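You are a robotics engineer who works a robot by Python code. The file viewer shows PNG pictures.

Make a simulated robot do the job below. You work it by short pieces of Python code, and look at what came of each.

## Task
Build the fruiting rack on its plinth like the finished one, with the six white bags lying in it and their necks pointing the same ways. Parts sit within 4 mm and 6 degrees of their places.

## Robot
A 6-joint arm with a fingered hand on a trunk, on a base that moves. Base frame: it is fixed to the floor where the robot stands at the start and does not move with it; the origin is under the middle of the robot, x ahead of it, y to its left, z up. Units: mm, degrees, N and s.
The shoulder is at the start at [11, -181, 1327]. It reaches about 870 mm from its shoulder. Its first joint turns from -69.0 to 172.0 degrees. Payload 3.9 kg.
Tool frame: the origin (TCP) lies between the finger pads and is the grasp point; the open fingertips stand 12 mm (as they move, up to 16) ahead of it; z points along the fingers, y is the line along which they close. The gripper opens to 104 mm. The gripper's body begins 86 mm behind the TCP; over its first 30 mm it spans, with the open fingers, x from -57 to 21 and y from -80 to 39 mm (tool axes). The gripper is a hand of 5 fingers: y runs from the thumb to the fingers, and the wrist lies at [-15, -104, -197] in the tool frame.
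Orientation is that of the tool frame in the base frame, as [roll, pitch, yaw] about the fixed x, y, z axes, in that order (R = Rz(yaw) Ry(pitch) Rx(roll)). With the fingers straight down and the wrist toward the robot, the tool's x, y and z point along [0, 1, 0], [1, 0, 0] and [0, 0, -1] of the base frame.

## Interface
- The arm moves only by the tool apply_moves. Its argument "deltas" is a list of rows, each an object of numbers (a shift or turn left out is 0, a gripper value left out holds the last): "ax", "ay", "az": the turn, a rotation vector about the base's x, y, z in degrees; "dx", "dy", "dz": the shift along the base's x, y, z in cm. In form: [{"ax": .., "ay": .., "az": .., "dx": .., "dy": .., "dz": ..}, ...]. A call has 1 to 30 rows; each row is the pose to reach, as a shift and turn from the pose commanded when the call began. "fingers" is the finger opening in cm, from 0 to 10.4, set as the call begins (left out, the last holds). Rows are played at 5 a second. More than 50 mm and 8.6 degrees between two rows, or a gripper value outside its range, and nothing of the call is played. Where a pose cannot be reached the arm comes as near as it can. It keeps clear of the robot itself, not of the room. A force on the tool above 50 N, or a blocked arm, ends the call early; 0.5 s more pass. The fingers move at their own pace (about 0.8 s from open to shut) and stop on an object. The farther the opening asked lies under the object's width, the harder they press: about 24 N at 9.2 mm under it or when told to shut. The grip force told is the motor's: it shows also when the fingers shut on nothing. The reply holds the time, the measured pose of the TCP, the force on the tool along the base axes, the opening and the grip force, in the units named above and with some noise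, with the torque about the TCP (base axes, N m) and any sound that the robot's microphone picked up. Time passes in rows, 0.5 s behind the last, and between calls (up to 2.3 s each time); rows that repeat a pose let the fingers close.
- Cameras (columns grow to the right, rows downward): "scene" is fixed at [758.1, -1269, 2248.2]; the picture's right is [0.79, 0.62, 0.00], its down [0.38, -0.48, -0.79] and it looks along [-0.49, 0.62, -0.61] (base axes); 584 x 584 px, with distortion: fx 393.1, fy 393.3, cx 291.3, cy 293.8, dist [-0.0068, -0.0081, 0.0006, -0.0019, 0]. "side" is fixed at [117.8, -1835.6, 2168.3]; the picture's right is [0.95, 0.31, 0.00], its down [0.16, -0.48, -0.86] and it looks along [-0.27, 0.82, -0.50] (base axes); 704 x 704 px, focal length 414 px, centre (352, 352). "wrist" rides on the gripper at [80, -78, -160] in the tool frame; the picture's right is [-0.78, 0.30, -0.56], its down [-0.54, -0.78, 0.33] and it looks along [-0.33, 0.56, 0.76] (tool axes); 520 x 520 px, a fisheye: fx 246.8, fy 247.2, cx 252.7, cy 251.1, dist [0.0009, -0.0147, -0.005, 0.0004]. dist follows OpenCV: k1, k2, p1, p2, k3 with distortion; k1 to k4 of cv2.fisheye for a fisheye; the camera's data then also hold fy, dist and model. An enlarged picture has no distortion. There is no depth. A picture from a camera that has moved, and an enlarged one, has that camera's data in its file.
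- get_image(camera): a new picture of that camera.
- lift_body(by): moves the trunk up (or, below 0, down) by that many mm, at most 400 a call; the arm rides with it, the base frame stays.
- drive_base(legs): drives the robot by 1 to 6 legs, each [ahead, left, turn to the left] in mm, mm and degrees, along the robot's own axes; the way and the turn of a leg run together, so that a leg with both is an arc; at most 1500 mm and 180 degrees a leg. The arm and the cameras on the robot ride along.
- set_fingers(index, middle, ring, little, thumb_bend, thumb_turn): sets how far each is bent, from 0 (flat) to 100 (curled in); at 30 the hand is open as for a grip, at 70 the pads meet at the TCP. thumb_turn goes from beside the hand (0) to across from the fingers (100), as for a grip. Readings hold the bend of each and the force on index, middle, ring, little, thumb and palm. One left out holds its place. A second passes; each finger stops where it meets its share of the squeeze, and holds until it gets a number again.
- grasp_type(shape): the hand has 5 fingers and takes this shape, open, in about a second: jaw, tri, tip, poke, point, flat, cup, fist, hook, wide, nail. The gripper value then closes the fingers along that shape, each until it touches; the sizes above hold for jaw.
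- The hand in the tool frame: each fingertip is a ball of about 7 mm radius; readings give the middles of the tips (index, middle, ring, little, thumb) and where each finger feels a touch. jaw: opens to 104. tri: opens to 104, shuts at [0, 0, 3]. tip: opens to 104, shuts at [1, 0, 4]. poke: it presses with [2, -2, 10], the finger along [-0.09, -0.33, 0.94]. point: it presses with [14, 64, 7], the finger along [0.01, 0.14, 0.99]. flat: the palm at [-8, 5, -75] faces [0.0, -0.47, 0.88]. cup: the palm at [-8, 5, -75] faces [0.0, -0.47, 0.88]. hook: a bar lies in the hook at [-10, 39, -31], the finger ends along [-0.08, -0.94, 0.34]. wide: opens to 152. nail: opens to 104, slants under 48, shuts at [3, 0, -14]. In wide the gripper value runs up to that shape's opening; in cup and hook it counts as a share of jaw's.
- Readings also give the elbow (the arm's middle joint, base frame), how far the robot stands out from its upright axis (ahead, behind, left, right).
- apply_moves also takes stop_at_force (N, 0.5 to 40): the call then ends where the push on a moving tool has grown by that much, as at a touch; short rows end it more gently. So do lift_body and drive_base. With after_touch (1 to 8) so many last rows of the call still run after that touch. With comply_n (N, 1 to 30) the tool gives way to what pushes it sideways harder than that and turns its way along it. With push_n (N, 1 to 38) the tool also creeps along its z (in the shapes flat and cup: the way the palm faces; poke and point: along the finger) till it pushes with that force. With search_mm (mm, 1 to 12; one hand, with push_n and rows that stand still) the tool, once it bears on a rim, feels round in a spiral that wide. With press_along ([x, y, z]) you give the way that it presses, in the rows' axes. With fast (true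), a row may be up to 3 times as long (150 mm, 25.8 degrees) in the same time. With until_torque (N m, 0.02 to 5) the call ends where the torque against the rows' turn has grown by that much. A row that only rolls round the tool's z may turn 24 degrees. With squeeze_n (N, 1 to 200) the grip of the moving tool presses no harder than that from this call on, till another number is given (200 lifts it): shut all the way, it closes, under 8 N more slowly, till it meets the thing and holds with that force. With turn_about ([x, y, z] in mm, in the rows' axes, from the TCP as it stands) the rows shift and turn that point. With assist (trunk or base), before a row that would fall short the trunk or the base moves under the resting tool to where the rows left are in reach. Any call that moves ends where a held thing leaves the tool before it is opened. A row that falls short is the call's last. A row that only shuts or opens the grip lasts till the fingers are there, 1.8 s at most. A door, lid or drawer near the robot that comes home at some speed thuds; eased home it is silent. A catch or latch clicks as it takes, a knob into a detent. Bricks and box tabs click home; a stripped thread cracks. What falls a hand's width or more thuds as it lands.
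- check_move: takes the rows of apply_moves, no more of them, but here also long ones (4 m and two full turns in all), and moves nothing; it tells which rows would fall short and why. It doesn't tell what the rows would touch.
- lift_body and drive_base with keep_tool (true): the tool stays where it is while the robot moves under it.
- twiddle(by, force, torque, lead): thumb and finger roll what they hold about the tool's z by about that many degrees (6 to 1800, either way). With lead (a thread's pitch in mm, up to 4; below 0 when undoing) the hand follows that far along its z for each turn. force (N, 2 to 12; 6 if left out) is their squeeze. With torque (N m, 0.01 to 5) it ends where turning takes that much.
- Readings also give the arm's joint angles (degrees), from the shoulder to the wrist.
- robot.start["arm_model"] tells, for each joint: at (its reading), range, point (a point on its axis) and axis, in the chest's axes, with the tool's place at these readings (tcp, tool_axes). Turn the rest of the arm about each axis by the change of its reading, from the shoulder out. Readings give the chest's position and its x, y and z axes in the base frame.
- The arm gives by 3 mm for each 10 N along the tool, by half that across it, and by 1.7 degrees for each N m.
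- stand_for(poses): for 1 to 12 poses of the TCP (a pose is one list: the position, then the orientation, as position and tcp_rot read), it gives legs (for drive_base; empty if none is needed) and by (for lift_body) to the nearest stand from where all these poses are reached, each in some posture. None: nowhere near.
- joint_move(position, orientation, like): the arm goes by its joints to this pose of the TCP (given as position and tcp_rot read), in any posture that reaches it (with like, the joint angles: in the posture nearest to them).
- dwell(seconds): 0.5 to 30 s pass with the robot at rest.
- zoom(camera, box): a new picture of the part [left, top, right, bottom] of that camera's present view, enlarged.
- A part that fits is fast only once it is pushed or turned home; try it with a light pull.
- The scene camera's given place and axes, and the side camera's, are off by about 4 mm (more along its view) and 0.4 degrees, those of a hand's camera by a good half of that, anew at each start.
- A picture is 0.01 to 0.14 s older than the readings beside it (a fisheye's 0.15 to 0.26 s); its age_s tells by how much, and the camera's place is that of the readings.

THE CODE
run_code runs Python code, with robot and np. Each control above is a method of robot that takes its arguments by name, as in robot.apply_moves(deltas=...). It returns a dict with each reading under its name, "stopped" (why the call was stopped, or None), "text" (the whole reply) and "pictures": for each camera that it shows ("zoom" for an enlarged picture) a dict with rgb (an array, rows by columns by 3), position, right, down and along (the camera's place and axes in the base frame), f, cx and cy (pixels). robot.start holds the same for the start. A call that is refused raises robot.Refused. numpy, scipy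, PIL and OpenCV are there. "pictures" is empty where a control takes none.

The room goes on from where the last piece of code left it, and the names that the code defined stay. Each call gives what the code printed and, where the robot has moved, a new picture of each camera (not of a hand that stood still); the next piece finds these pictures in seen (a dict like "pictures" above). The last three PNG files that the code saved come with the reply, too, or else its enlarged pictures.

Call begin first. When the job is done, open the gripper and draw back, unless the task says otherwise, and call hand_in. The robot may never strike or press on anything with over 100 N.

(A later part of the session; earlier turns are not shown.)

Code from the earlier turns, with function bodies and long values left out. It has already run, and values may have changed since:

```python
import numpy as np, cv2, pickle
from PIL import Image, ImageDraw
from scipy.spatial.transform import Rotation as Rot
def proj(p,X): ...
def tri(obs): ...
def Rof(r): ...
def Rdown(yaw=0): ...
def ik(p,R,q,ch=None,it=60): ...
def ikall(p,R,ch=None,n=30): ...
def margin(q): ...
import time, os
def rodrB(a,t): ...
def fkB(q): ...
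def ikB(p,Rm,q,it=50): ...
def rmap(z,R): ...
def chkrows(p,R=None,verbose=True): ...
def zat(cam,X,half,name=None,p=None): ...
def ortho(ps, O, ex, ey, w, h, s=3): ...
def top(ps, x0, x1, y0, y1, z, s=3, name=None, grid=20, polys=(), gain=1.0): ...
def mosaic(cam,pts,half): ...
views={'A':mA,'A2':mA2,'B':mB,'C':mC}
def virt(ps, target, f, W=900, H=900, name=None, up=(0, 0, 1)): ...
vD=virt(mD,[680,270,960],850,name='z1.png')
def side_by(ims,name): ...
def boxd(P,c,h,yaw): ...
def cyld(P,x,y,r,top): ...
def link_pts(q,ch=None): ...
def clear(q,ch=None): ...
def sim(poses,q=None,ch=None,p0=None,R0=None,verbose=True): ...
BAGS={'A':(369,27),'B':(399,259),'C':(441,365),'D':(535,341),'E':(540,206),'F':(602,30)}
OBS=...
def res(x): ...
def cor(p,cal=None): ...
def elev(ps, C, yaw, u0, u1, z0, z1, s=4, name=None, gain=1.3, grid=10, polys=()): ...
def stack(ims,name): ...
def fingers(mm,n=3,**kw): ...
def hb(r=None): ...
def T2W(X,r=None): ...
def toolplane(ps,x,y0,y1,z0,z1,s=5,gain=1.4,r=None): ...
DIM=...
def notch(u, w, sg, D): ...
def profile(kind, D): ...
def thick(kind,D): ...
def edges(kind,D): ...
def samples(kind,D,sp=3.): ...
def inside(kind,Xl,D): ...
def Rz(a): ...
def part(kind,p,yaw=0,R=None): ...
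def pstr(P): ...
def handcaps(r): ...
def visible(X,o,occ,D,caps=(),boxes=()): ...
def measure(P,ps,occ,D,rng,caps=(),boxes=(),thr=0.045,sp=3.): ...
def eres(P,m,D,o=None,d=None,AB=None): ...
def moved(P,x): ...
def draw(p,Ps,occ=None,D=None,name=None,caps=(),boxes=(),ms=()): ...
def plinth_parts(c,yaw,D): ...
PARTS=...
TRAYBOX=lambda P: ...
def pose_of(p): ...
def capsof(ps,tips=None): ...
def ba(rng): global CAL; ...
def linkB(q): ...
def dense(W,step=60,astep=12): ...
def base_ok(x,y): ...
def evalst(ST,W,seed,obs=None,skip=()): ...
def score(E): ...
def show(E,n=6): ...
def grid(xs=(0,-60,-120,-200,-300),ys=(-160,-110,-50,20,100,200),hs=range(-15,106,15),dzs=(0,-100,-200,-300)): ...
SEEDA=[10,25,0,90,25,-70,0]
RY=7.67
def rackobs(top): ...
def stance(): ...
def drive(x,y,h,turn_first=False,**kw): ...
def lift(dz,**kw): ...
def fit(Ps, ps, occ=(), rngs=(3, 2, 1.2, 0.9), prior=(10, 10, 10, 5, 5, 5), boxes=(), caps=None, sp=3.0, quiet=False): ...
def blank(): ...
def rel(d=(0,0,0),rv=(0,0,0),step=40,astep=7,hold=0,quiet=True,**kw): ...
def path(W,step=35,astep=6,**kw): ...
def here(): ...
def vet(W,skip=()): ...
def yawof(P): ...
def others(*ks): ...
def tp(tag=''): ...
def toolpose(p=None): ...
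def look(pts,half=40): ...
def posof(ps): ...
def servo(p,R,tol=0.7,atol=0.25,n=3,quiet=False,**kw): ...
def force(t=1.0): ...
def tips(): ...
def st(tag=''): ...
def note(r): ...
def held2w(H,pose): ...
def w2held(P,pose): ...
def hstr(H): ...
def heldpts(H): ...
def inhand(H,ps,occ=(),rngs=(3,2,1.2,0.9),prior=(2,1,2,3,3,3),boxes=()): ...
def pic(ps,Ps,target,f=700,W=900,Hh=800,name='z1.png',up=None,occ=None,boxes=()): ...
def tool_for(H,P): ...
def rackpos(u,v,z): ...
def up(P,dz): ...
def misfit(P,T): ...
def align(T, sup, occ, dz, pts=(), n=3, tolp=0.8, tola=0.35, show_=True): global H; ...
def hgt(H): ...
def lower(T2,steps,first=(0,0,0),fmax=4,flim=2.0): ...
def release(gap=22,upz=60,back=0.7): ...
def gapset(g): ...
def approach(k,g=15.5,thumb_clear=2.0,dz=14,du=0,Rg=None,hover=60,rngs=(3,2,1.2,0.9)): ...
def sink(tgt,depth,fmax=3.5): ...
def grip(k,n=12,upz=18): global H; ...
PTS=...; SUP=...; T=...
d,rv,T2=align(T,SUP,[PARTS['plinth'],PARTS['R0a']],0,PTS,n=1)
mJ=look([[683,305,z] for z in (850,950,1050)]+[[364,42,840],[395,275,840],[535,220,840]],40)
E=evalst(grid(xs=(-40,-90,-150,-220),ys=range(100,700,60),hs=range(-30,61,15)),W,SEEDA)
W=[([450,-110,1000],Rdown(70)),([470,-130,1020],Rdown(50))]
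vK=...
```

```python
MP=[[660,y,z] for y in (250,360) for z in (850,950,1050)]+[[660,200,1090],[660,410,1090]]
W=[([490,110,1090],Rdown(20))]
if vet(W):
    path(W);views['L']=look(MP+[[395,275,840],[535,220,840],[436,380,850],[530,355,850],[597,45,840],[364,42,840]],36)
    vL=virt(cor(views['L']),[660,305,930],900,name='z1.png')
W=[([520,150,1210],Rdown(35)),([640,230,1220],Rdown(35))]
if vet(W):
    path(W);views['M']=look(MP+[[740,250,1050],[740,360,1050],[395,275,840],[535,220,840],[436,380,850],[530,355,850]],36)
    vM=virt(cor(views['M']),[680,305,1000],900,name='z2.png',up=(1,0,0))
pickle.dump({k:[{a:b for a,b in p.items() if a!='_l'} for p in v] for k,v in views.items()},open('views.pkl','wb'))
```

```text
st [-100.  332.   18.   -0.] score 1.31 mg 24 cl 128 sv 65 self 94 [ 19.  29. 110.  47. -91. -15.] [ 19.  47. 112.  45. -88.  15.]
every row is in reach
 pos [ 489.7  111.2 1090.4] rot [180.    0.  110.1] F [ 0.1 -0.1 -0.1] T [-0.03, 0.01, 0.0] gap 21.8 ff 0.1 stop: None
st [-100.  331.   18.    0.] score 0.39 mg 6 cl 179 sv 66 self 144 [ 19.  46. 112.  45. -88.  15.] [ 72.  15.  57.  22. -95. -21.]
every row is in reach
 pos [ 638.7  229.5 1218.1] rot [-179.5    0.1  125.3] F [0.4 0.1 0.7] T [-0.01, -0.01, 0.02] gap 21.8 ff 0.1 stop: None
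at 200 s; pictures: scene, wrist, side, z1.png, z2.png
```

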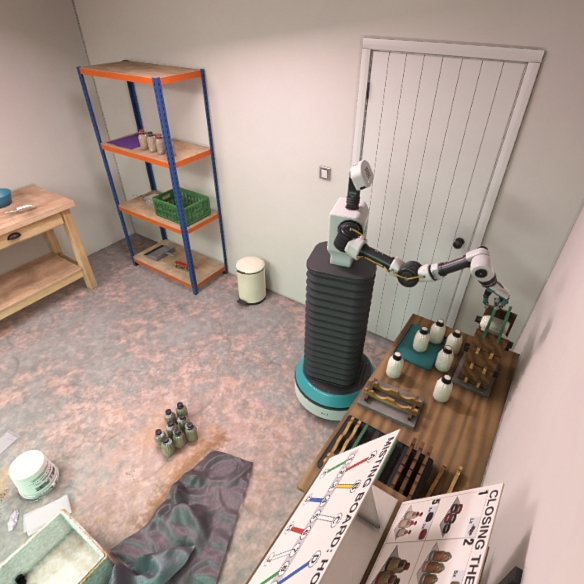

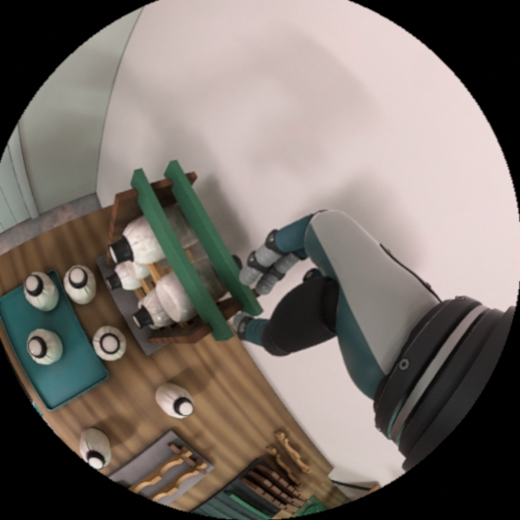

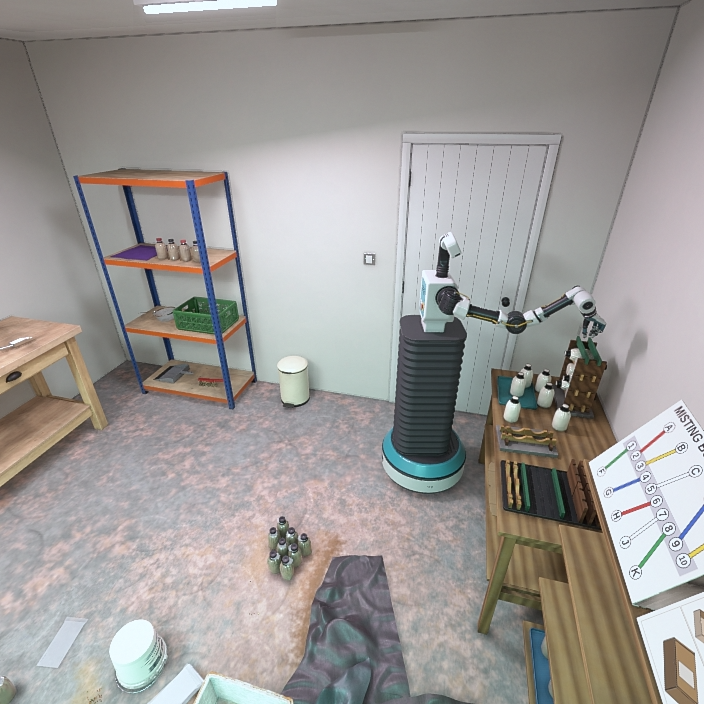

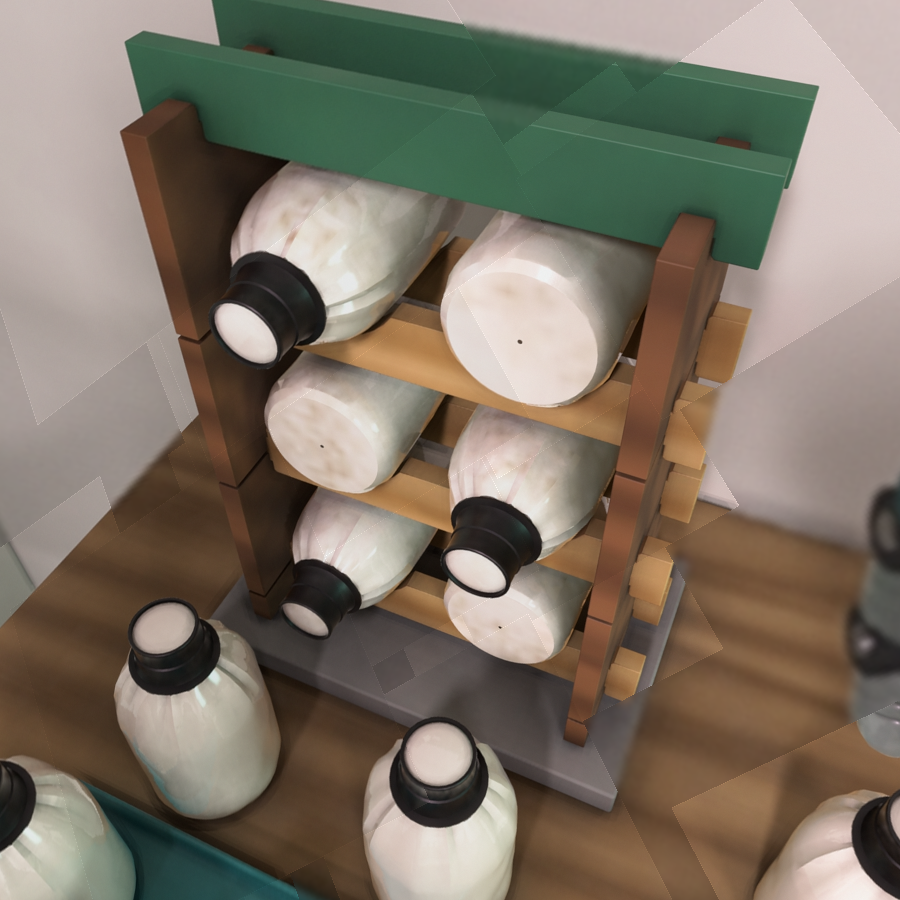

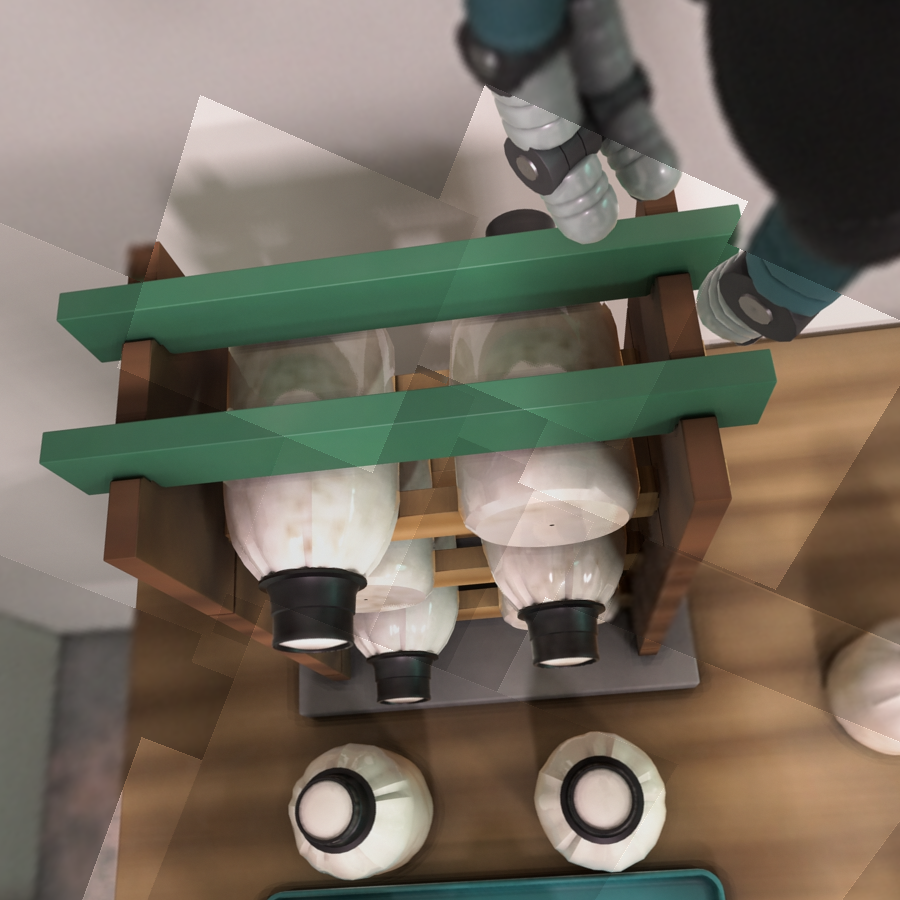

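```python
vD2=cor(vD)
C_={'farwall out':[(vL,(121,132)),(vM,(104,556))],'farwall in':[(vL,(140,138)),(vM,(137,560))],'near in':[(vL,(659,259)),(vM,(700,499))],'near out':[(vL,(689,268)),(vM,(732,497)),(vD2,(414,433))],
'tie1 far top front':[(vL,(125,42)),(vM,(40,461))],'tie1 near top front':[(vL,(786,176)),(vM,(776,379))],
'dot top near':[(vL,(520,342)),(vM,(552,524)),(vD2,(385,417))],'dot mid far':[(vL,(322,446)),(vM,(366,599)),(vK,(341,456))],
'neck top far':[(vL,(245,332)),(vM,(313,644)),(vK,(289,322))],'neck mid near':[(vL,(475,571)),(vM,(565,660)),(vD2,(340,552))],'neck bot far':[(vL,(306,619)),(vM,(402,700)),(vK,(333,630))],
'bagD':[(vL,(163,628)),(vM,(326,810)),(vK,(211,639))],'bagE':[(vL,(439,753)),(vM,(603,797))]}
X_={}
for k,o in C_.items(): X_[k],e=tri(o);print(k,X_[k],e)
```

```text
farwall out [ 610.    413.92 1090.97] [0.7 0.7]
farwall in [ 607.25  401.14 1092.88] [1.2 1.2]
near in [ 620.94  212.64 1093.09] [1. 1.]
near out [ 619.18  203.78 1095.77] [1.9 2.  1.7]
tie1 far top front [ 638.97  431.63 1109.78] [0.6 0.6]
tie1 near top front [ 653.81  187.76 1110.46] [0.4 0.4]
dot top near [ 632.32  260.84 1035.84] [1.1 0.8 1.3]
dot mid far [626.51 355.4  938.96] [1.  0.2 1.1]
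neck top far [ 588.12  352.44 1036.36] [0.9 0.7 1.6]
neck mid near [594.67 258.85 940.74] [1.2 0.6 1.7]
neck bot far [588.35 352.74 844.48] [0.2 1.4 1.6]
bagD [528.64 381.93 896.76] [1.2 0.3 1.4]
bagE [534.41 243.66 896.49] [0.4 0.4]
at 200 s; pictures: none, as the robot has not moved
```

```python
DIM['wH']=94.
src17='''
BP=np.array([(0,31),(3,35),(9,37.3),(30,37.6),(50,37.6),(70,37.6),(85,37),(95,34.5),(103,30),(110,23),(112,21),(115,21),(116,17.5),(127,16.5),(138,16.5)],float)
def bag(p,a=(0,0,1)): return dict(p=np.array(p,float),a=np.array(a,float)/np.linalg.norm(a))
def sil(B,o,hs=None,prof=None):
    # outline points of a turned body as seen from o: points, normals, height
    prof=BP if prof is None else prof
    a=B['a'];hs=np.arange(1,138,2.) if hs is None else hs;r=np.interp(hs,*prof.T);dr=(np.interp(hs+1,*prof.T)-np.interp(hs-1,*prof.T))/2
    w=o-B['p'];wa=w@a;wp=w-wa*a;L=np.linalg.norm(wp);e1=wp/L;e2=np.cross(a,e1)
    c=(r+dr*(wa-hs))/L;ok=np.abs(c)<0.98;X=[];N=[];Hh=[]
    for s in (1,-1):
        u=c[ok,None]*e1+s*np.sqrt(1-c[ok,None]**2)*e2;X.append(B['p']+hs[ok,None]*a+r[ok,None]*u);n=u-dr[ok,None]*a;N.append(n/np.linalg.norm(n,axis=1)[:,None]);Hh.append(hs[ok])
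    return np.concatenate(X),np.concatenate(N),np.concatenate(Hh)
def ring(B,h,r,n=48):
    a=B['a'];e1=np.cross(a,[0.3,0.5,0.81]);e1/=np.linalg.norm(e1);e2=np.cross(a,e1);t=np.linspace(0,2*np.pi,n,endpoint=False)[:,None]
    return B['p']+h*a+r*(np.cos(t)*e1+np.sin(t)*e2)
def drawbag(I,p,B,col=(255,0,0)):
    d=ImageDraw.Draw(I);X=np.r_[sil(B,np.array(p['position']))[0],ring(B,138,16.5),ring(B,113,21),ring(B,0,31),[B['p']]]
    for u in proj(p,X): d.rectangle([u[0]-.4,u[1]-.4,u[0]+.6,u[1]+.6],fill=col)
    return I
'''
open('h17.py','w').write(src17); exec(src17)
BG={}
for k,(x,y) in BAGS.items():
    ims=[]
    BG[k]=bag([x-5,y+(15 if y<100 else 38),758.5])
ims=[]
for k in 'AFBCDE':
    v='L' if k in 'AF' else 'M'
    side=[top(cor(views[v]),BG[k]['p'][0]-30,BG[k]['p'][0]+30,BG[k]['p'][1]-30,BG[k]['p'][1]+30,896.5+(3 if k in 'BC' else 0),3,grid=10) for v in (('G','J','L') if k in 'AF' else ('K','L','M'))]
    stack(side,'t.png');ims.append(Image.open('t.png').copy())
side_by(ims,'z1.png')
```

```text
at 200 s; pictures: t.png, z1.png
```

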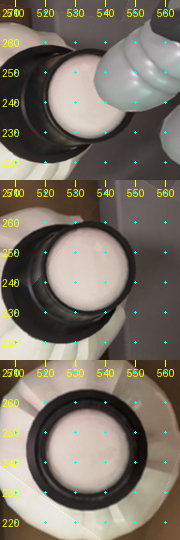

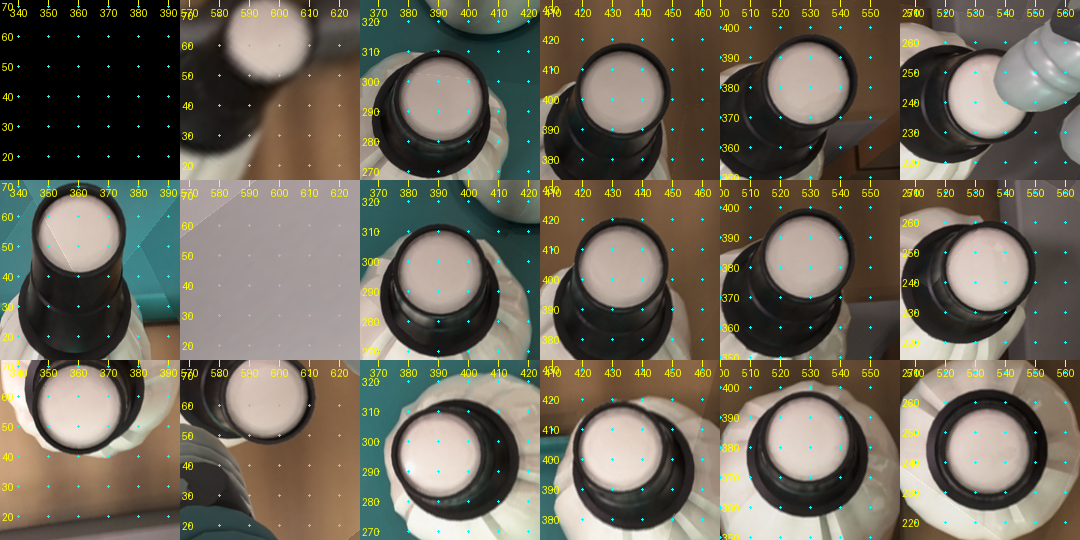

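```python
BAGS={'A':(360,56),'F':(595.5,62),'B':(390,296),'C':(432.5,403.5),'D':(529,382.5),'E':(534.5,243.5)}
BG={k:bag([x,y,758.5+(3 if k in 'BC' else 0)]) for k,(x,y) in BAGS.items()}
for k,(x,y) in BAGS.items(): OBS['bag'+k]=(lambda P,x=x,y=y:np.minimum(cyld(P,x,y,38,866),cyld(P,x,y,21,900)))
def bagview(ps,B,f=1300,W=420,Hh=600):
    v=virt(cor(ps),B['p']+B['a']*69,f,W,Hh,up=B['a']);return drawbag(Image.fromarray(v['rgb']),v,B)
side_by([bagview(views['J'],BG['A'],1500),bagview(views['J'],BG['B'],2200),bagview(views['L'],BG['D'],2200)],'z1.png')
```

```text
at 200 s; pictures: z1.png
```

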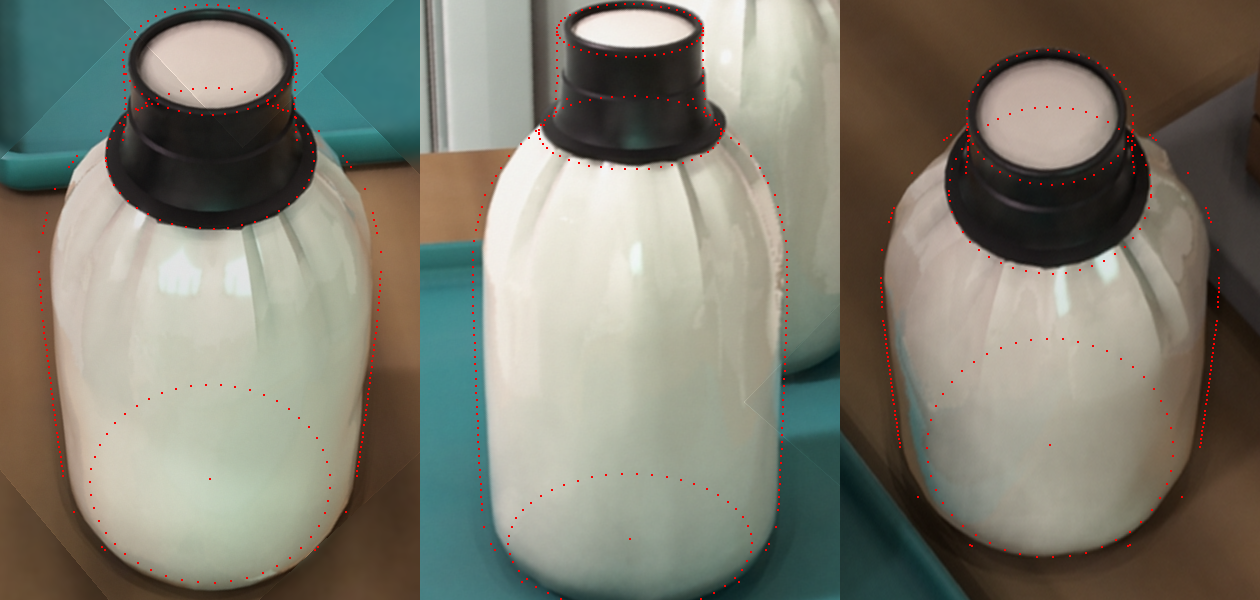

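```python
BP=np.array([(0,30),(3,33.5),(9,35.7),(30,36),(50,36),(70,36),(85,35.6),(95,33),(103,29),(110,22.5),(112,20.5),(115,20.5),(116.5,18),(126,15.8),(138,15.5)],float)
src17=src17.replace("ring(B,138,16.5),ring(B,113,21),ring(B,0,31)","ring(B,138,15.5),ring(B,113,20.5),ring(B,0,30)").replace("BP=np.array","BP0=np.array");exec(src17)
def rackparts(c,yaw):
    R=Rz(yaw);c=np.array(c,float);D={}
    for s,n in((-1,'a'),(1,'b')):
        D['S'+n]=part('sill',c+R@[100*s,0,0],yaw+90)
        for i in range(3):
            D['R%d%s'%(i,n)]=part('rail',c+R@[0,28*s,18+96*i],yaw+180);D['W%d%s'%(i,n)]=part('wall',c+R@[100*s,0,96+96*i],yaw+90)
        D['T'+n]=part('tie',c+R@[0,28*s,18+288],yaw+180)
    return D
MOD=rackparts([679.4,311.5,803.7],93.5);ims=[]
for vn,vv in(('L',vL),('M',vM)):
    Ps=[MOD[k] for k in('W2a','W2b','Ta','Tb','W1a','W1b','W0a','W0b','Sa','Sb')]
    Q=fit(Ps,views[vn],[MOD[k] for k in MOD if k[0]=='R'],rngs=(3,2,1.5,1),prior=(5,5,5,.3,.3,.5))
    dR=Q[0]['R']@Ps[0]['R'].T;mvp=lambda X:Q[0]['p']+dR@(np.array(X)-Ps[0]['p'])
    M2={k:dict(P,p=mvp(P['p']),R=dR@P['R']) for k,P in MOD.items()}
    I=draw(vv,list(M2.values()));Rm=dR@Rz(93.5);c=mvp([679.4,311.5,803.7])
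    for i in range(3):
        for s in(-1,1):
            n=s*(1 if i!=1 else -1)
            drawbag(I,vv,bag(c+Rm@[48*s,-50*n,38+96*i],Rm@[0,n,0]))
    I.save('z%d.png'%(1+(vn=='M')))
    globals()['mc'+vn]=(c,Rm)
for k,o in C_.items():
    if k[:3] in('dot','nec'):
        oo=[]
        for (p,uv),(c,Rm) in zip(o[:2],(mcL,mcM)):
            q=dict(p,position=Rm.T@(p['position']-c),right=Rm.T@p['right'],down=Rm.T@p['down'],along=Rm.T@p['along']);oo.append((q,uv))
        print(k,*tri(oo))
```

```text
fit n 1156 inl 0.84 med 0.14 x [-1.   -0.95  0.21  0.02  0.01  0.08] sd [0.06 0.03 0.05 0.01 0.02 0.02] 
    wall p=[ 686.57  212.74 1091.95] yaw -176.42 pitch 0.01 roll 0.02
fit n 987 inl 0.75 med 0.18 x [-0.6   0.11 -0.31  0.03 -0.01 -0.04] sd [0.04 0.04 0.09 0.02 0.02 0.02] 
    wall p=[ 686.06  211.67 1091.44] yaw -176.54 pitch -0.01 roll 0.03
dot top near [-48.2   49.88 229.56] [0.3 0.3]
dot mid far [ 47.77  50.25 133.91] [0.1 0.1]
neck top far [ 47.48  88.94 231.54] [0.1 0.1]
neck mid near [-47.89  88.09 133.71] [0.1 0.1]
neck bot far [47.94 88.56 38.35] [0.9 0.9]
at 200 s; pictures: z1.png, z2.png
```

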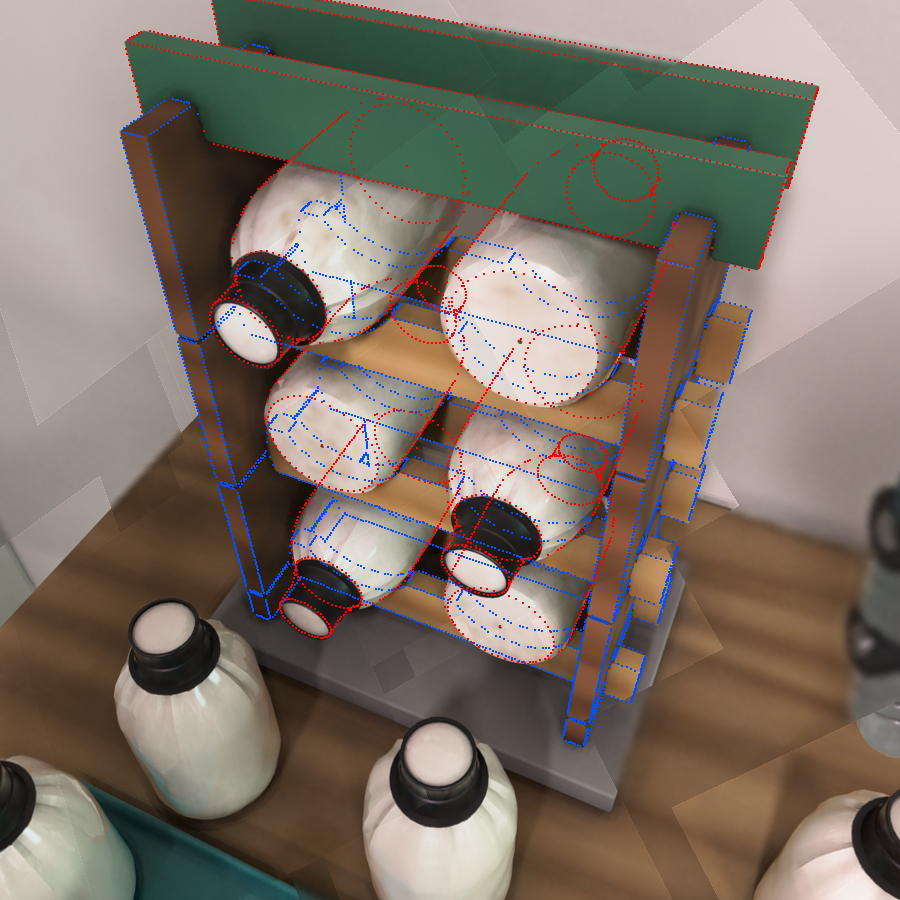

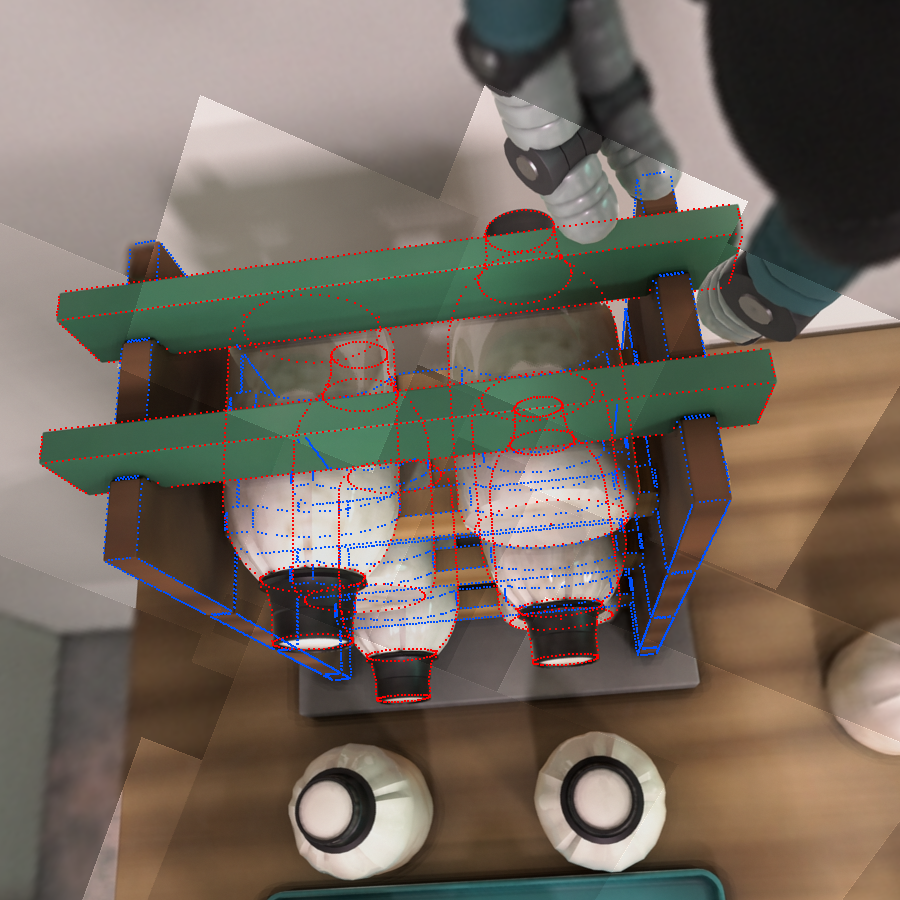

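```python
src18='''
HS=[(0,-60,2,8),(0,-60,-22,10),(0,-52,-55,12),(5,-35,-80,17),(-15,-70,-150,40),(-15,-104,-197,48),(82,-78,-160,25)]
for x in (6,-11,-28,-43): HS+=[(x,59,3 if x>-40 else -17,8),(x,66,-15 if x>-40 else -30,9),(x+2,62,-45,10),(x+2,40,-80,11)]
for x in (6,-15,-40): HS+=[(x,25,-90,18),(x,-10,-110,20),(x,-45,-135,22)]
HS=np.array(HS,float)
def handclear(p,R,skip=()):
    P=np.array(p)+R.apply(HS[:,:3]);out=[]
    for k,f in OBS.items():
        if k in skip: continue
        d=f(P)-HS[:,3];out.append((round(float(d.min())),k,int(d.argmin())))
    return sorted(out)
def baggrip(B,phi,rev,al=None,h=None,c=None):
    al=np.radians((25 if rev else 15) if al is None else al);h=(46 if rev else 61) if h is None else h;c=(3.5 if rev else 1.) if c is None else c
    f=np.array([np.cos(np.radians(phi)),np.sin(np.radians(phi)),0]);u=np.array([0,0,1.])
    z=f*np.cos(al)-u*np.sin(al);x=(u*np.cos(al)+f*np.sin(al))*(-1 if rev else 1)
    return B['p']+u*h-f*c,Rot.from_matrix(np.array([x,np.cross(z,x),z]).T)
def bagtarget(i,s):
    n=s*(1 if i!=1 else -1);return bag(rackpos(48*s,-50*n,37+96*i),Rz(RY)@[0,n,0])
def bag2held(B,pose): p,R=pose;return dict(p=R.inv().apply(B['p']-p),a=R.inv().apply(B['a']))
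def held2bag(Hb,pose): p,R=pose;return dict(p=p+R.apply(Hb['p']),a=R.apply(Hb['a']))
def tool_for_bag(Hb,T,dz=0,roll=0):
    a=Hb['a'];y=np.array([0,1.,0]);y=y-a*(a@y);y/=np.linalg.norm(y);A=np.array([a,y,np.cross(a,y)]).T
    yw=Rot.from_rotvec(T['a']*np.radians(roll)).apply(Rz(RY)@[1,0,0]);Bm=np.array([T['a'],yw,np.cross(T['a'],yw)]).T;R=Bm@A.T
    return T['p']+[0,0,dz]-R@Hb['p'],Rot.from_matrix(R)
def upz(pose,dz): return (pose[0]+[0,0,dz],pose[1])
'''
open('h18.py','w').write(src18); exec(src18)
OBS['model']=lambda P:np.minimum(boxd(P,(679.4,311.5,935),(66,123,176),3.5),np.minimum(boxd(P,(679.4,311.5,770),(85,130,11),3.5),boxd(P,(679.4,311.5,940),(90,70,120),3.5)))
OBS['table']=lambda P:boxd(P,(590,-80,738),(303,620,20.5),3.5)
OBS['teal']=lambda P:boxd(P,(385,330,764),(90,135,7),3.5)
for k in 'AFBE':
    for rev in (0,1):
        print(k,rev,[(phi,handclear(*baggrip(BG[k],phi,rev),skip=('bag'+k,'table','teal'))[0][0]) for phi in range(-90,181,15)])
print(handclear(*baggrip(BG['A'],0,0))[:3],handclear(*baggrip(BG['A'],0,1))[:3])
```

```text
A 0 [(-90, -15), (-75, -54), (-60, -44), (-45, 13), (-30, 39), (-15, 32), (0, 24), (15, 16), (30, 7), (45, -2), (60, -15), (75, -29), (90, -33), (105, -33), (120, -33), (135, -28), (150, -28), (165, -22), (180, -17)]
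A 1 [(-90, 59), (-75, 82), (-60, 67), (-45, 53), (-30, 41), (-15, 33), (0, 29), (15, 23), (30, 16), (45, -7), (60, -49), (75, -49), (90, -49), (105, -49), (120, -49), (135, -27), (150, -37), (165, -19), (180, 10)]
F 0 [(-90, -97), (-75, -84), (-60, -45), (-45, -56), (-30, -30), (-15, 8), (0, 5), (15, -27), (30, -58), (45, -23), (60, -33), (75, -28), (90, -26), (105, -16), (120, 2), (135, 20), (150, 24), (165, 30), (180, 36)]
F 1 [(-90, -46), (-75, 4), (-60, 35), (-45, -2), (-30, -37), (-15, -19), (0, -8), (15, -49), (30, -49), (45, -49), (60, -16), (75, -3), (90, 2), (105, 6), (120, 10), (135, 15), (150, 20), (165, 25), (180, -16)]
B 0 [(-90, -32), (-75, -21), (-60, -8), (-45, 4), (-30, 7), (-15, 10), (0, 17), (15, 29), (30, 44), (45, 55), (60, 48), (75, 40), (90, 1), (105, -54), (120, -44), (135, 1), (150, -8), (165, -26), (180, -59)]
B 1 [(-90, -30), (-75, -17), (-60, -11), (-45, -4), (-30, 1), (-15, 5), (0, 12), (15, 21), (30, 20), (45, -22), (60, -20), (75, 9), (90, 34), (105, -1), (120, -28), (135, -53), (150, -52), (165, -48), (180, -43)]
E 0 [(-90, -42), (-75, -46), (-60, -51), (-45, -32), (-30, -55), (-15, -26), (0, -60), (15, -48), (30, -8), (45, 23), (60, -14), (75, -51), (90, -15), (105, -18), (120, -28), (135, -56), (150, -31), (165, -39), (180, -54)]
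E 1 [(-90, -47), (-75, -42), (-60, -28), (-45, -53), (-30, -31), (-15, -5), (0, 7), (15, -17), (30, -1), (45, 26), (60, -6), (75, -47), (90, -46), (105, -4), (120, -16), (135, -51), (150, -89), (165, -106), (180, -101)]
[(13, 'bagA', 11), (16, 'table', 19), (24, 'rack', 12)] [(13, 'bagA', 19), (29, 'rack', 0), (31, 'table', 7)]
at 200 s; pictures: none, as the robot has not moved
```

```python
SEEDS=[[10,25,0,90,25,-70,0],[10,25,0,90,-60,-70,-90],[10,25,0,90,80,-70,90],[10,25,0,90,-70,-70,90],[10,25,0,90,70,-70,-90],[10,25,0,90,-120,70,100],[10,25,0,90,120,70,-100],[10,25,0,90,0,50,0]]
def best(G,W,seeds=SEEDS,n=3,skip=(),verbose=True):
    Es=[E for E in (evalst(G,W,s,skip=skip) for s in seeds) if E is not None]
    if not Es:
        if verbose: print('none')
        return None
    E={k:np.concatenate([e[k] for e in Es]) for k in Es[0]}
    _,i=np.unique(np.c_[E['st'],(E['Q'][:,0]/10).round()],axis=0,return_index=True);E={k:v[i] for k,v in E.items()}
    if verbose: show(E,n)
    return E
G=grid(xs=(0,-80,-160,-240,-320),ys=(-140,-60,20,100,200,300,400,500),hs=range(-45,91,15),dzs=(0,-140,-280,-400));print(len(G))
t=time.time()
for k,rev,phi,(i,s) in [('A',1,-60,(0,-1)),('A',1,-30,(0,-1)),('A',1,0,(0,-1)),('F',1,-60,(0,-1)),('A',0,-25,(0,1)),('F',0,-12,(0,1))]:
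    g=baggrip(BG[k],phi,rev);Hb=bag2held(BG[k],g);pl=tool_for_bag(Hb,bagtarget(i,s))
    print(k,rev,phi,'pick only');best(G,[upz(g,170),g],seeds=SEEDS,n=2,skip=('bag'+k,))
    print('  all');best(G,[g,upz(g,170),upz(pl,130),pl],n=2,skip=('bag'+k,))
print(time.time()-t)
```

```text
1280
A 1 -60 pick only
st [-320.   20.   60.    0.] score 1.49 mg 35 cl 52 sv 75 self 43 [  5.  26.  86. -44. -80.  11.] [ 11.  18.  46. -63. -60.  40.]
st [-320.  100.   60.    0.] score 1.49 mg 33 cl 52 sv 87 self 67 [-11.  39.  96. -32. -82.  20.] [ -1.  24.  57. -55. -59.  41.]
  all
st [-320. -140.   45. -140.] score 0.89 mg 17 cl 52 sv 44 self 43 [ 45.  -4.  24. -80. -65.  29.] [  7.  49.  94.  40. -57.  51.]
st [-320.  -60.   30. -140.] score 0.44 mg 7 cl 52 sv 55 self 20 [ 41. -12.  31. -86. -57.  24.] [ 24.  32.  84.  39. -67.  28.]
A 1 -30 pick only
st [-160.  500.  -30. -400.] score 2.20 mg 33 cl 93 sv 119 self 88 [  66.   14.   77. -129.   82.   80.] [  43.   14.   82. -124.   68.   70.]
st [-240.  500.  -15. -400.] score 2.12 mg 36 cl 93 sv 106 self 124 [  67.   27.   70. -128.   76.   81.] [  44.   28.   75. -121.   59.   73.]
  all
st [-160.  300.    0. -140.] score 0.88 mg 13 cl 93 sv 51 self 71 [  -5.   25.  101. -144.   26.   94.] [  34.   43.   46. -104.   73.  145.]
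st [ -80.  400.  -15. -280.] score 0.77 mg 11 cl 93 sv 54 self 127 [   3.   41.  115. -124.   41.   95.] [  59.   39.   37. -117.   93.  141.]
A 1 0 pick only
st [-160.  500.  -15. -140.] score 1.45 mg 22 cl 51 sv 73 self 103 [  32.   38.   88.   92.  -73. -123.] [  29.   29.   65.   92.  -71. -150.]
st [-80. 400. -15.   0.] score 1.45 mg 42 cl 51 sv 77 self 48 [  5.  31.  82. -80.  60.  25.] [ 12.  19.  45. -76.  64. -10.]
  all
st [-320.   20.   30. -280.] score 1.32 mg 20 cl 51 sv 66 self 39 [ 16.  17. 110.  23. -55. -77.] [ 27.  54.  93.  58. -75.  34.]
st [-240.  200.   15. -140.] score 1.19 mg 19 cl 51 sv 59 self 73 [  -2.   26.  107.   55.  -37. -104.] [ 19.  49.  80.  70. -64.   5.]
F 1 -60 pick only
st [-160.  500.   15. -140.] score 0.10 mg 28 cl 3 sv 11 self 104 [ 36.  32.  68.  -6. -43. -40.] [ 36.  28.  30. -62.  -9.  15.]
st [-240.  200.   30. -140.] score 0.10 mg 4 cl 3 sv 9 self 96 [ 47.  16.  52. -42. -50. -18.] [ 53.  17.   6. -90. -29.  41.]
  all
st [-160.  300.    0. -140.] score 0.10 mg 9 cl 3 sv 15 self 58 [  52.   -2.   11. -105.  -22.   38.] [ 30.  41.  72.  68. -76. -10.]
st [-240.  300.   15. -400.] score 0.10 mg 4 cl 3 sv 29 self 134 [ 63.   8.  44. -35. -46. -34.] [ 57.  59.  66.  70. -97.   3.]
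A 0 -25 pick only
st [-320.  500.    0. -400.] score 1.20 mg 29 cl 42 sv 100 self 85 [ 66.   7.  62. -57. -74. 126.] [ 47.   8.  63. -61. -67. 143.]
st [-320.  400.    0. -400.] score 1.20 mg 19 cl 42 sv 105 self 61 [ 65.  -4.  63. -67. -79. 127.] [ 46.  -4.  64. -72. -72. 144.]
  all
st [-320.  200.   30. -280.] score 0.70 mg 10 cl 42 sv 51 self 19 [ 29.   7.  71. -72. -93. 162.] [ 54.  41.  55.  14. -76.  -8.]
st [-320.  100.   30. -400.] score 0.42 mg 14 cl 42 sv 21 self 56 [ 45.  -4.  66. -83. -99. 151.] [ 72.  29.  52.  -2. -88.  -8.]
F 0 -12 pick only
st [-160.  200.   15. -280.] score 0.32 mg 5 cl 12 sv 79 self 49 [ 55.  -6.  58. -73. -76. 143.] [ 44.  -4.  45. -81. -68. 167.]
st [-320.  200.   45. -400.] score 0.32 mg 5 cl 12 sv 27 self 168 [ 85.  32.  16. -69. -67. 152.] [ 64.  32.  20. -64. -65. 167.]
  all
st [-320.  200.   45. -400.] score 0.32 mg 5 cl 12 sv 18 self 168 [ 64.  32.  20. -64. -65. 167.] [ 38.  74.  68.  41. -85.   3.]
st [-160.  400.    0. -280.] score 0.31 mg 5 cl 12 sv 60 self 77 [ 49.   0.  36. -78. -49. 167.] [ 57.  28.  60.  19. -80. -28.]
102.81913638114929
at 200 s; pictures: none, as the robot has not moved
```

```python
g=baggrip(BG['A'],-5,1);Hb=bag2held(BG['A'],g);pl=tool_for_bag(Hb,bagtarget(0,-1));print(Hb,pl[1].as_matrix())
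G2=grid(xs=(-200,-240,-280,-320),ys=(50,100,150,200,250),hs=range(5,41,5),dzs=(-70,-140,-210,-280))
E=best(G2,[upz(g,170),g,upz(g,170),upz(pl,130),pl],seeds=[[10,25,0,90,70,-70,-90]],n=6,skip=('bagA',))
W=[([520,150,1210],Rdown(35)),([490,90,1130],Rdown(20))]
if vet(W): path(W)
```

```text
{'p': array([40.21, -0.  , 22.61]), 'a': array([-0.91,  0.  , -0.42])} [[-0.12  0.99 -0.06]
 [ 0.9   0.13  0.42]
 [ 0.42 -0.   -0.91]]
st [-280.  200.   15. -140.] score 1.39 mg 26 cl 59 sv 70 self 54 [ 13.  29. 118.  40. -56. -77.] [ 32.  42.  66.  64. -69.  -3.]
st [-280.  200.   15. -210.] score 1.38 mg 23 cl 59 sv 69 self 69 [ 21.  33. 121.  42. -65. -71.] [ 35.  46.  73.  64. -75.   4.]
st [-320.  150.   20. -210.] score 1.38 mg 26 cl 59 sv 69 self 56 [ 25.  27. 115.  35. -66. -73.] [ 37.  45.  70.  60. -74.   7.]
st [-240.  250.   10. -140.] score 1.37 mg 22 cl 59 sv 69 self 69 [  8.  36. 122.  48. -52. -77.] [ 32.  43.  66.  67. -71.  -7.]
st [-320.  150.   20. -140.] score 1.34 mg 32 cl 59 sv 67 self 43 [ 18.  25. 112.  34. -57. -77.] [ 34.  41.  63.  60. -67.   0.]
st [-320.  100.   25. -210.] score 1.34 mg 27 cl 59 sv 67 self 45 [ 24.  25. 117.  28. -68. -69.] [ 26.  50.  81.  62. -69.  18.]
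st [-100.  331.   18.   -0.] score 0.39 mg 6 cl 214 sv 53 self 144 [ 72.  15.  56.  22. -96. -21.] [ 22.  54. 113.  53. -88.  17.]
every row is in reach
 pos [ 489.4   89.3 1131.7] rot [180.   -0.1 109.9] F [-0.8  0.3 -0.5] T [-0.06, 0.02, 0.0] gap 21.8 ff 0.2 stop: None
at 203 s; pictures: scene, wrist, side
```

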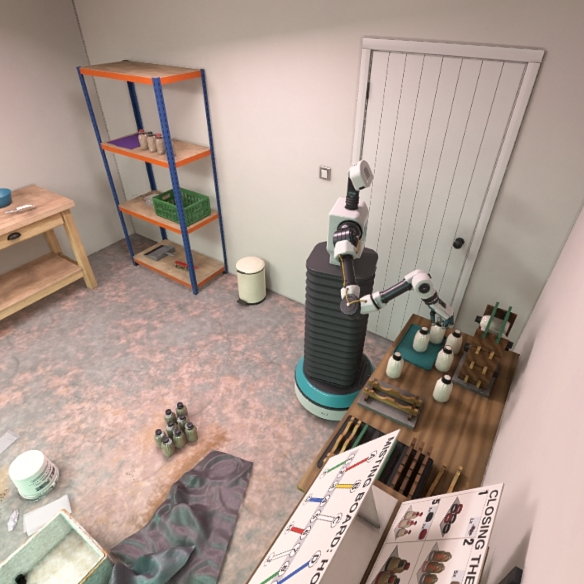

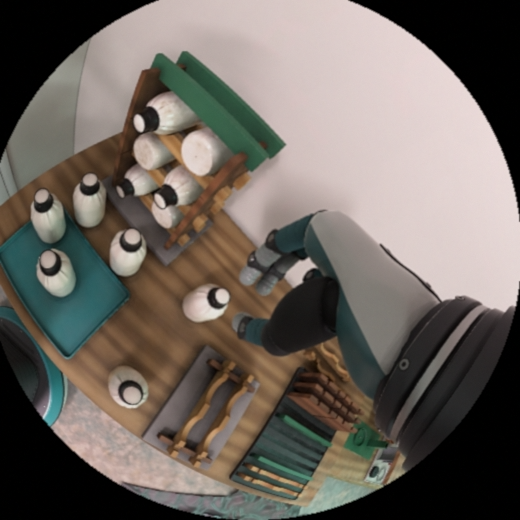

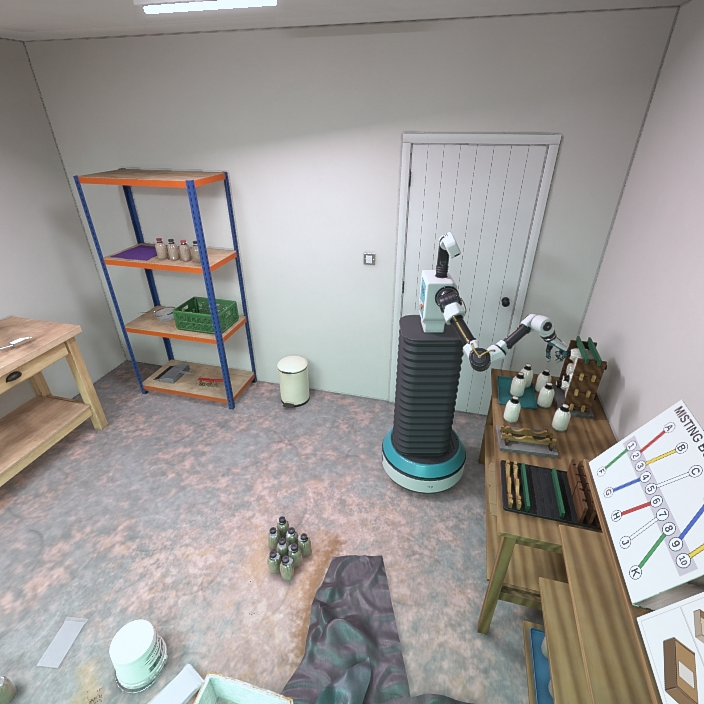

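```python
drive(-280,200,15);r=lift(-140);print(r['text'])
note(robot.grasp_type(shape='jaw'));hb()
W=[upz(g,190)]
if vet(W): path(W)
blank()
```

```text
drive [-279.4, 200.9, 15.0] pos [ 294.3  -78.2 1130.2] rot [-179.7   -0.3  106.4] F [-0.4  0.5  0.7] T [-0.02, -0.01, 0.02] gap 21.8 ff 0.0 stop: None
lift [-289.0, 192.1, 1186.1] pos [293.5 -78.  993.3] rot [-179.7   -0.3  106.4] F [ 0.8 -0.3  0.4] T [0.0, 0.01, -0.03] gap 21.8 ff 0.1 stop: None
clock: 207.9
position: [293.5, -78.0, 993.3]
tcp_rot: [-179.7, -0.3, 106.4]
force: [0.8, -0.3, 0.4]
torque: [0.0, 0.01, -0.03]
finger_gap: 21.8
finger_force: 0.1
shape: tri
bend: [62.0, 62.0, 95.0, 96.0, 62.0, 100.0]
finger forces: [0.1, 0.0, 0.1, 0.0, 0.1, 0.1]
fingertips: [[9.0, 18.0, 3.9], [-8.3, 17.3, 4.7], [-24.9, -7.5, -54.5], [-36.4, -7.5, -62.6], [-0.4, -19.2, 3.0]]
joint angles: [21.9, 61.6, 0.0, 117.4, 57.4, -84.8, 22.6]
elbow: [-59.4, -230.0, 1040.3]
trunk travel left (down, up): [-290.0, 167.0]
robot x, y, heading: [-279.3, 200.9, 15.0]
stands out: [541.0, 323.0, 297.0, 554.0]
chest position: [-289.0, 192.1, 1186.1]
chest axes: [[0.9635, 0.257, -0.0748], [-0.2575, 0.9663, 0.0037], [0.0732, 0.0157, 0.9972]]
gap 98.0 ff 0.0 [0.1, 0.0, 0.0, 0.0, 0.0, 0.1] tips [[5.7, 55.8, 3.9], [-10.3, 56.2, 4.9], [-28.0, 52.9, 2.2], [-43.3, 49.1, -15.1], [0.4, -58.0, 2.0]] bend [32.0, 32.0, 35.0, 40.0, 34.0, 100.0]
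st [-279.  201.   15. -140.] score 1.02 mg 23 cl 170 sv 51 self 96 [ 21.  56. 112.  54. -87.  17.] [ 15.  31. 119.  41. -58. -75.]
every row is in reach
 pos [356.   57.4 995.1] rot [-179.8   65.3  175.2] F [-0.6  0.   0.1] T [-0.01, -0.02, 0.0] gap 97.0 ff 0.0 stop: None
at 214 s; pictures: scene, wrist, side, b.png
```

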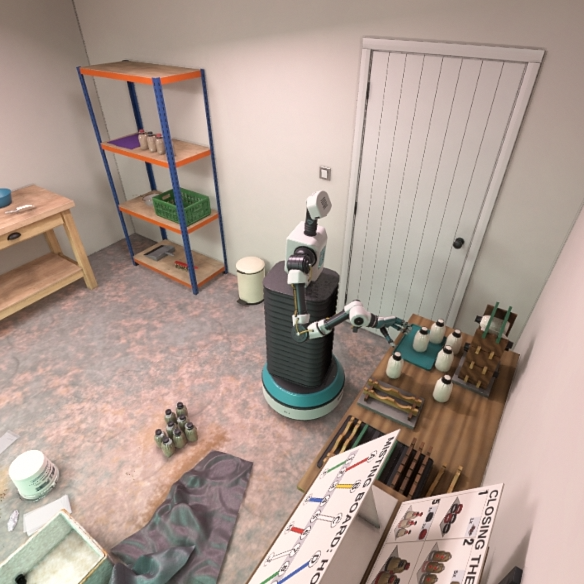

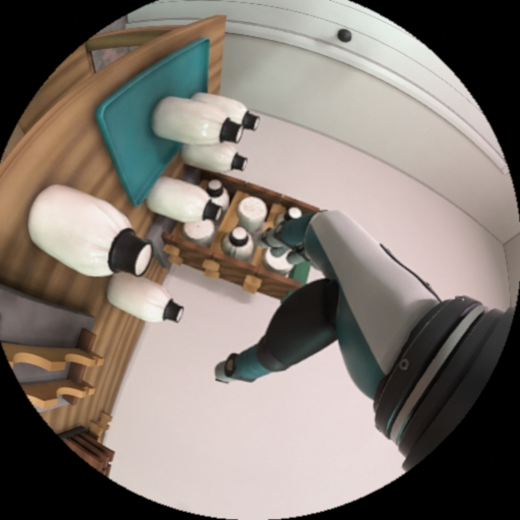

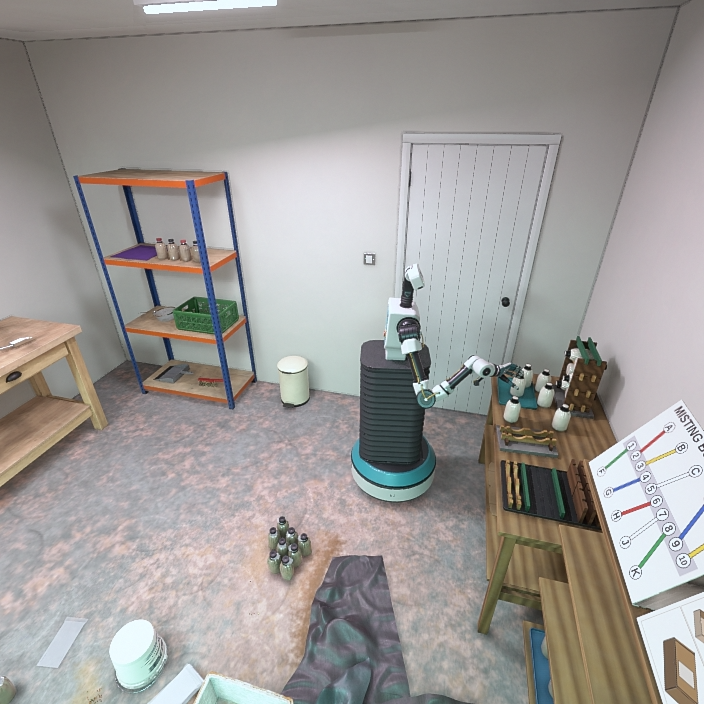

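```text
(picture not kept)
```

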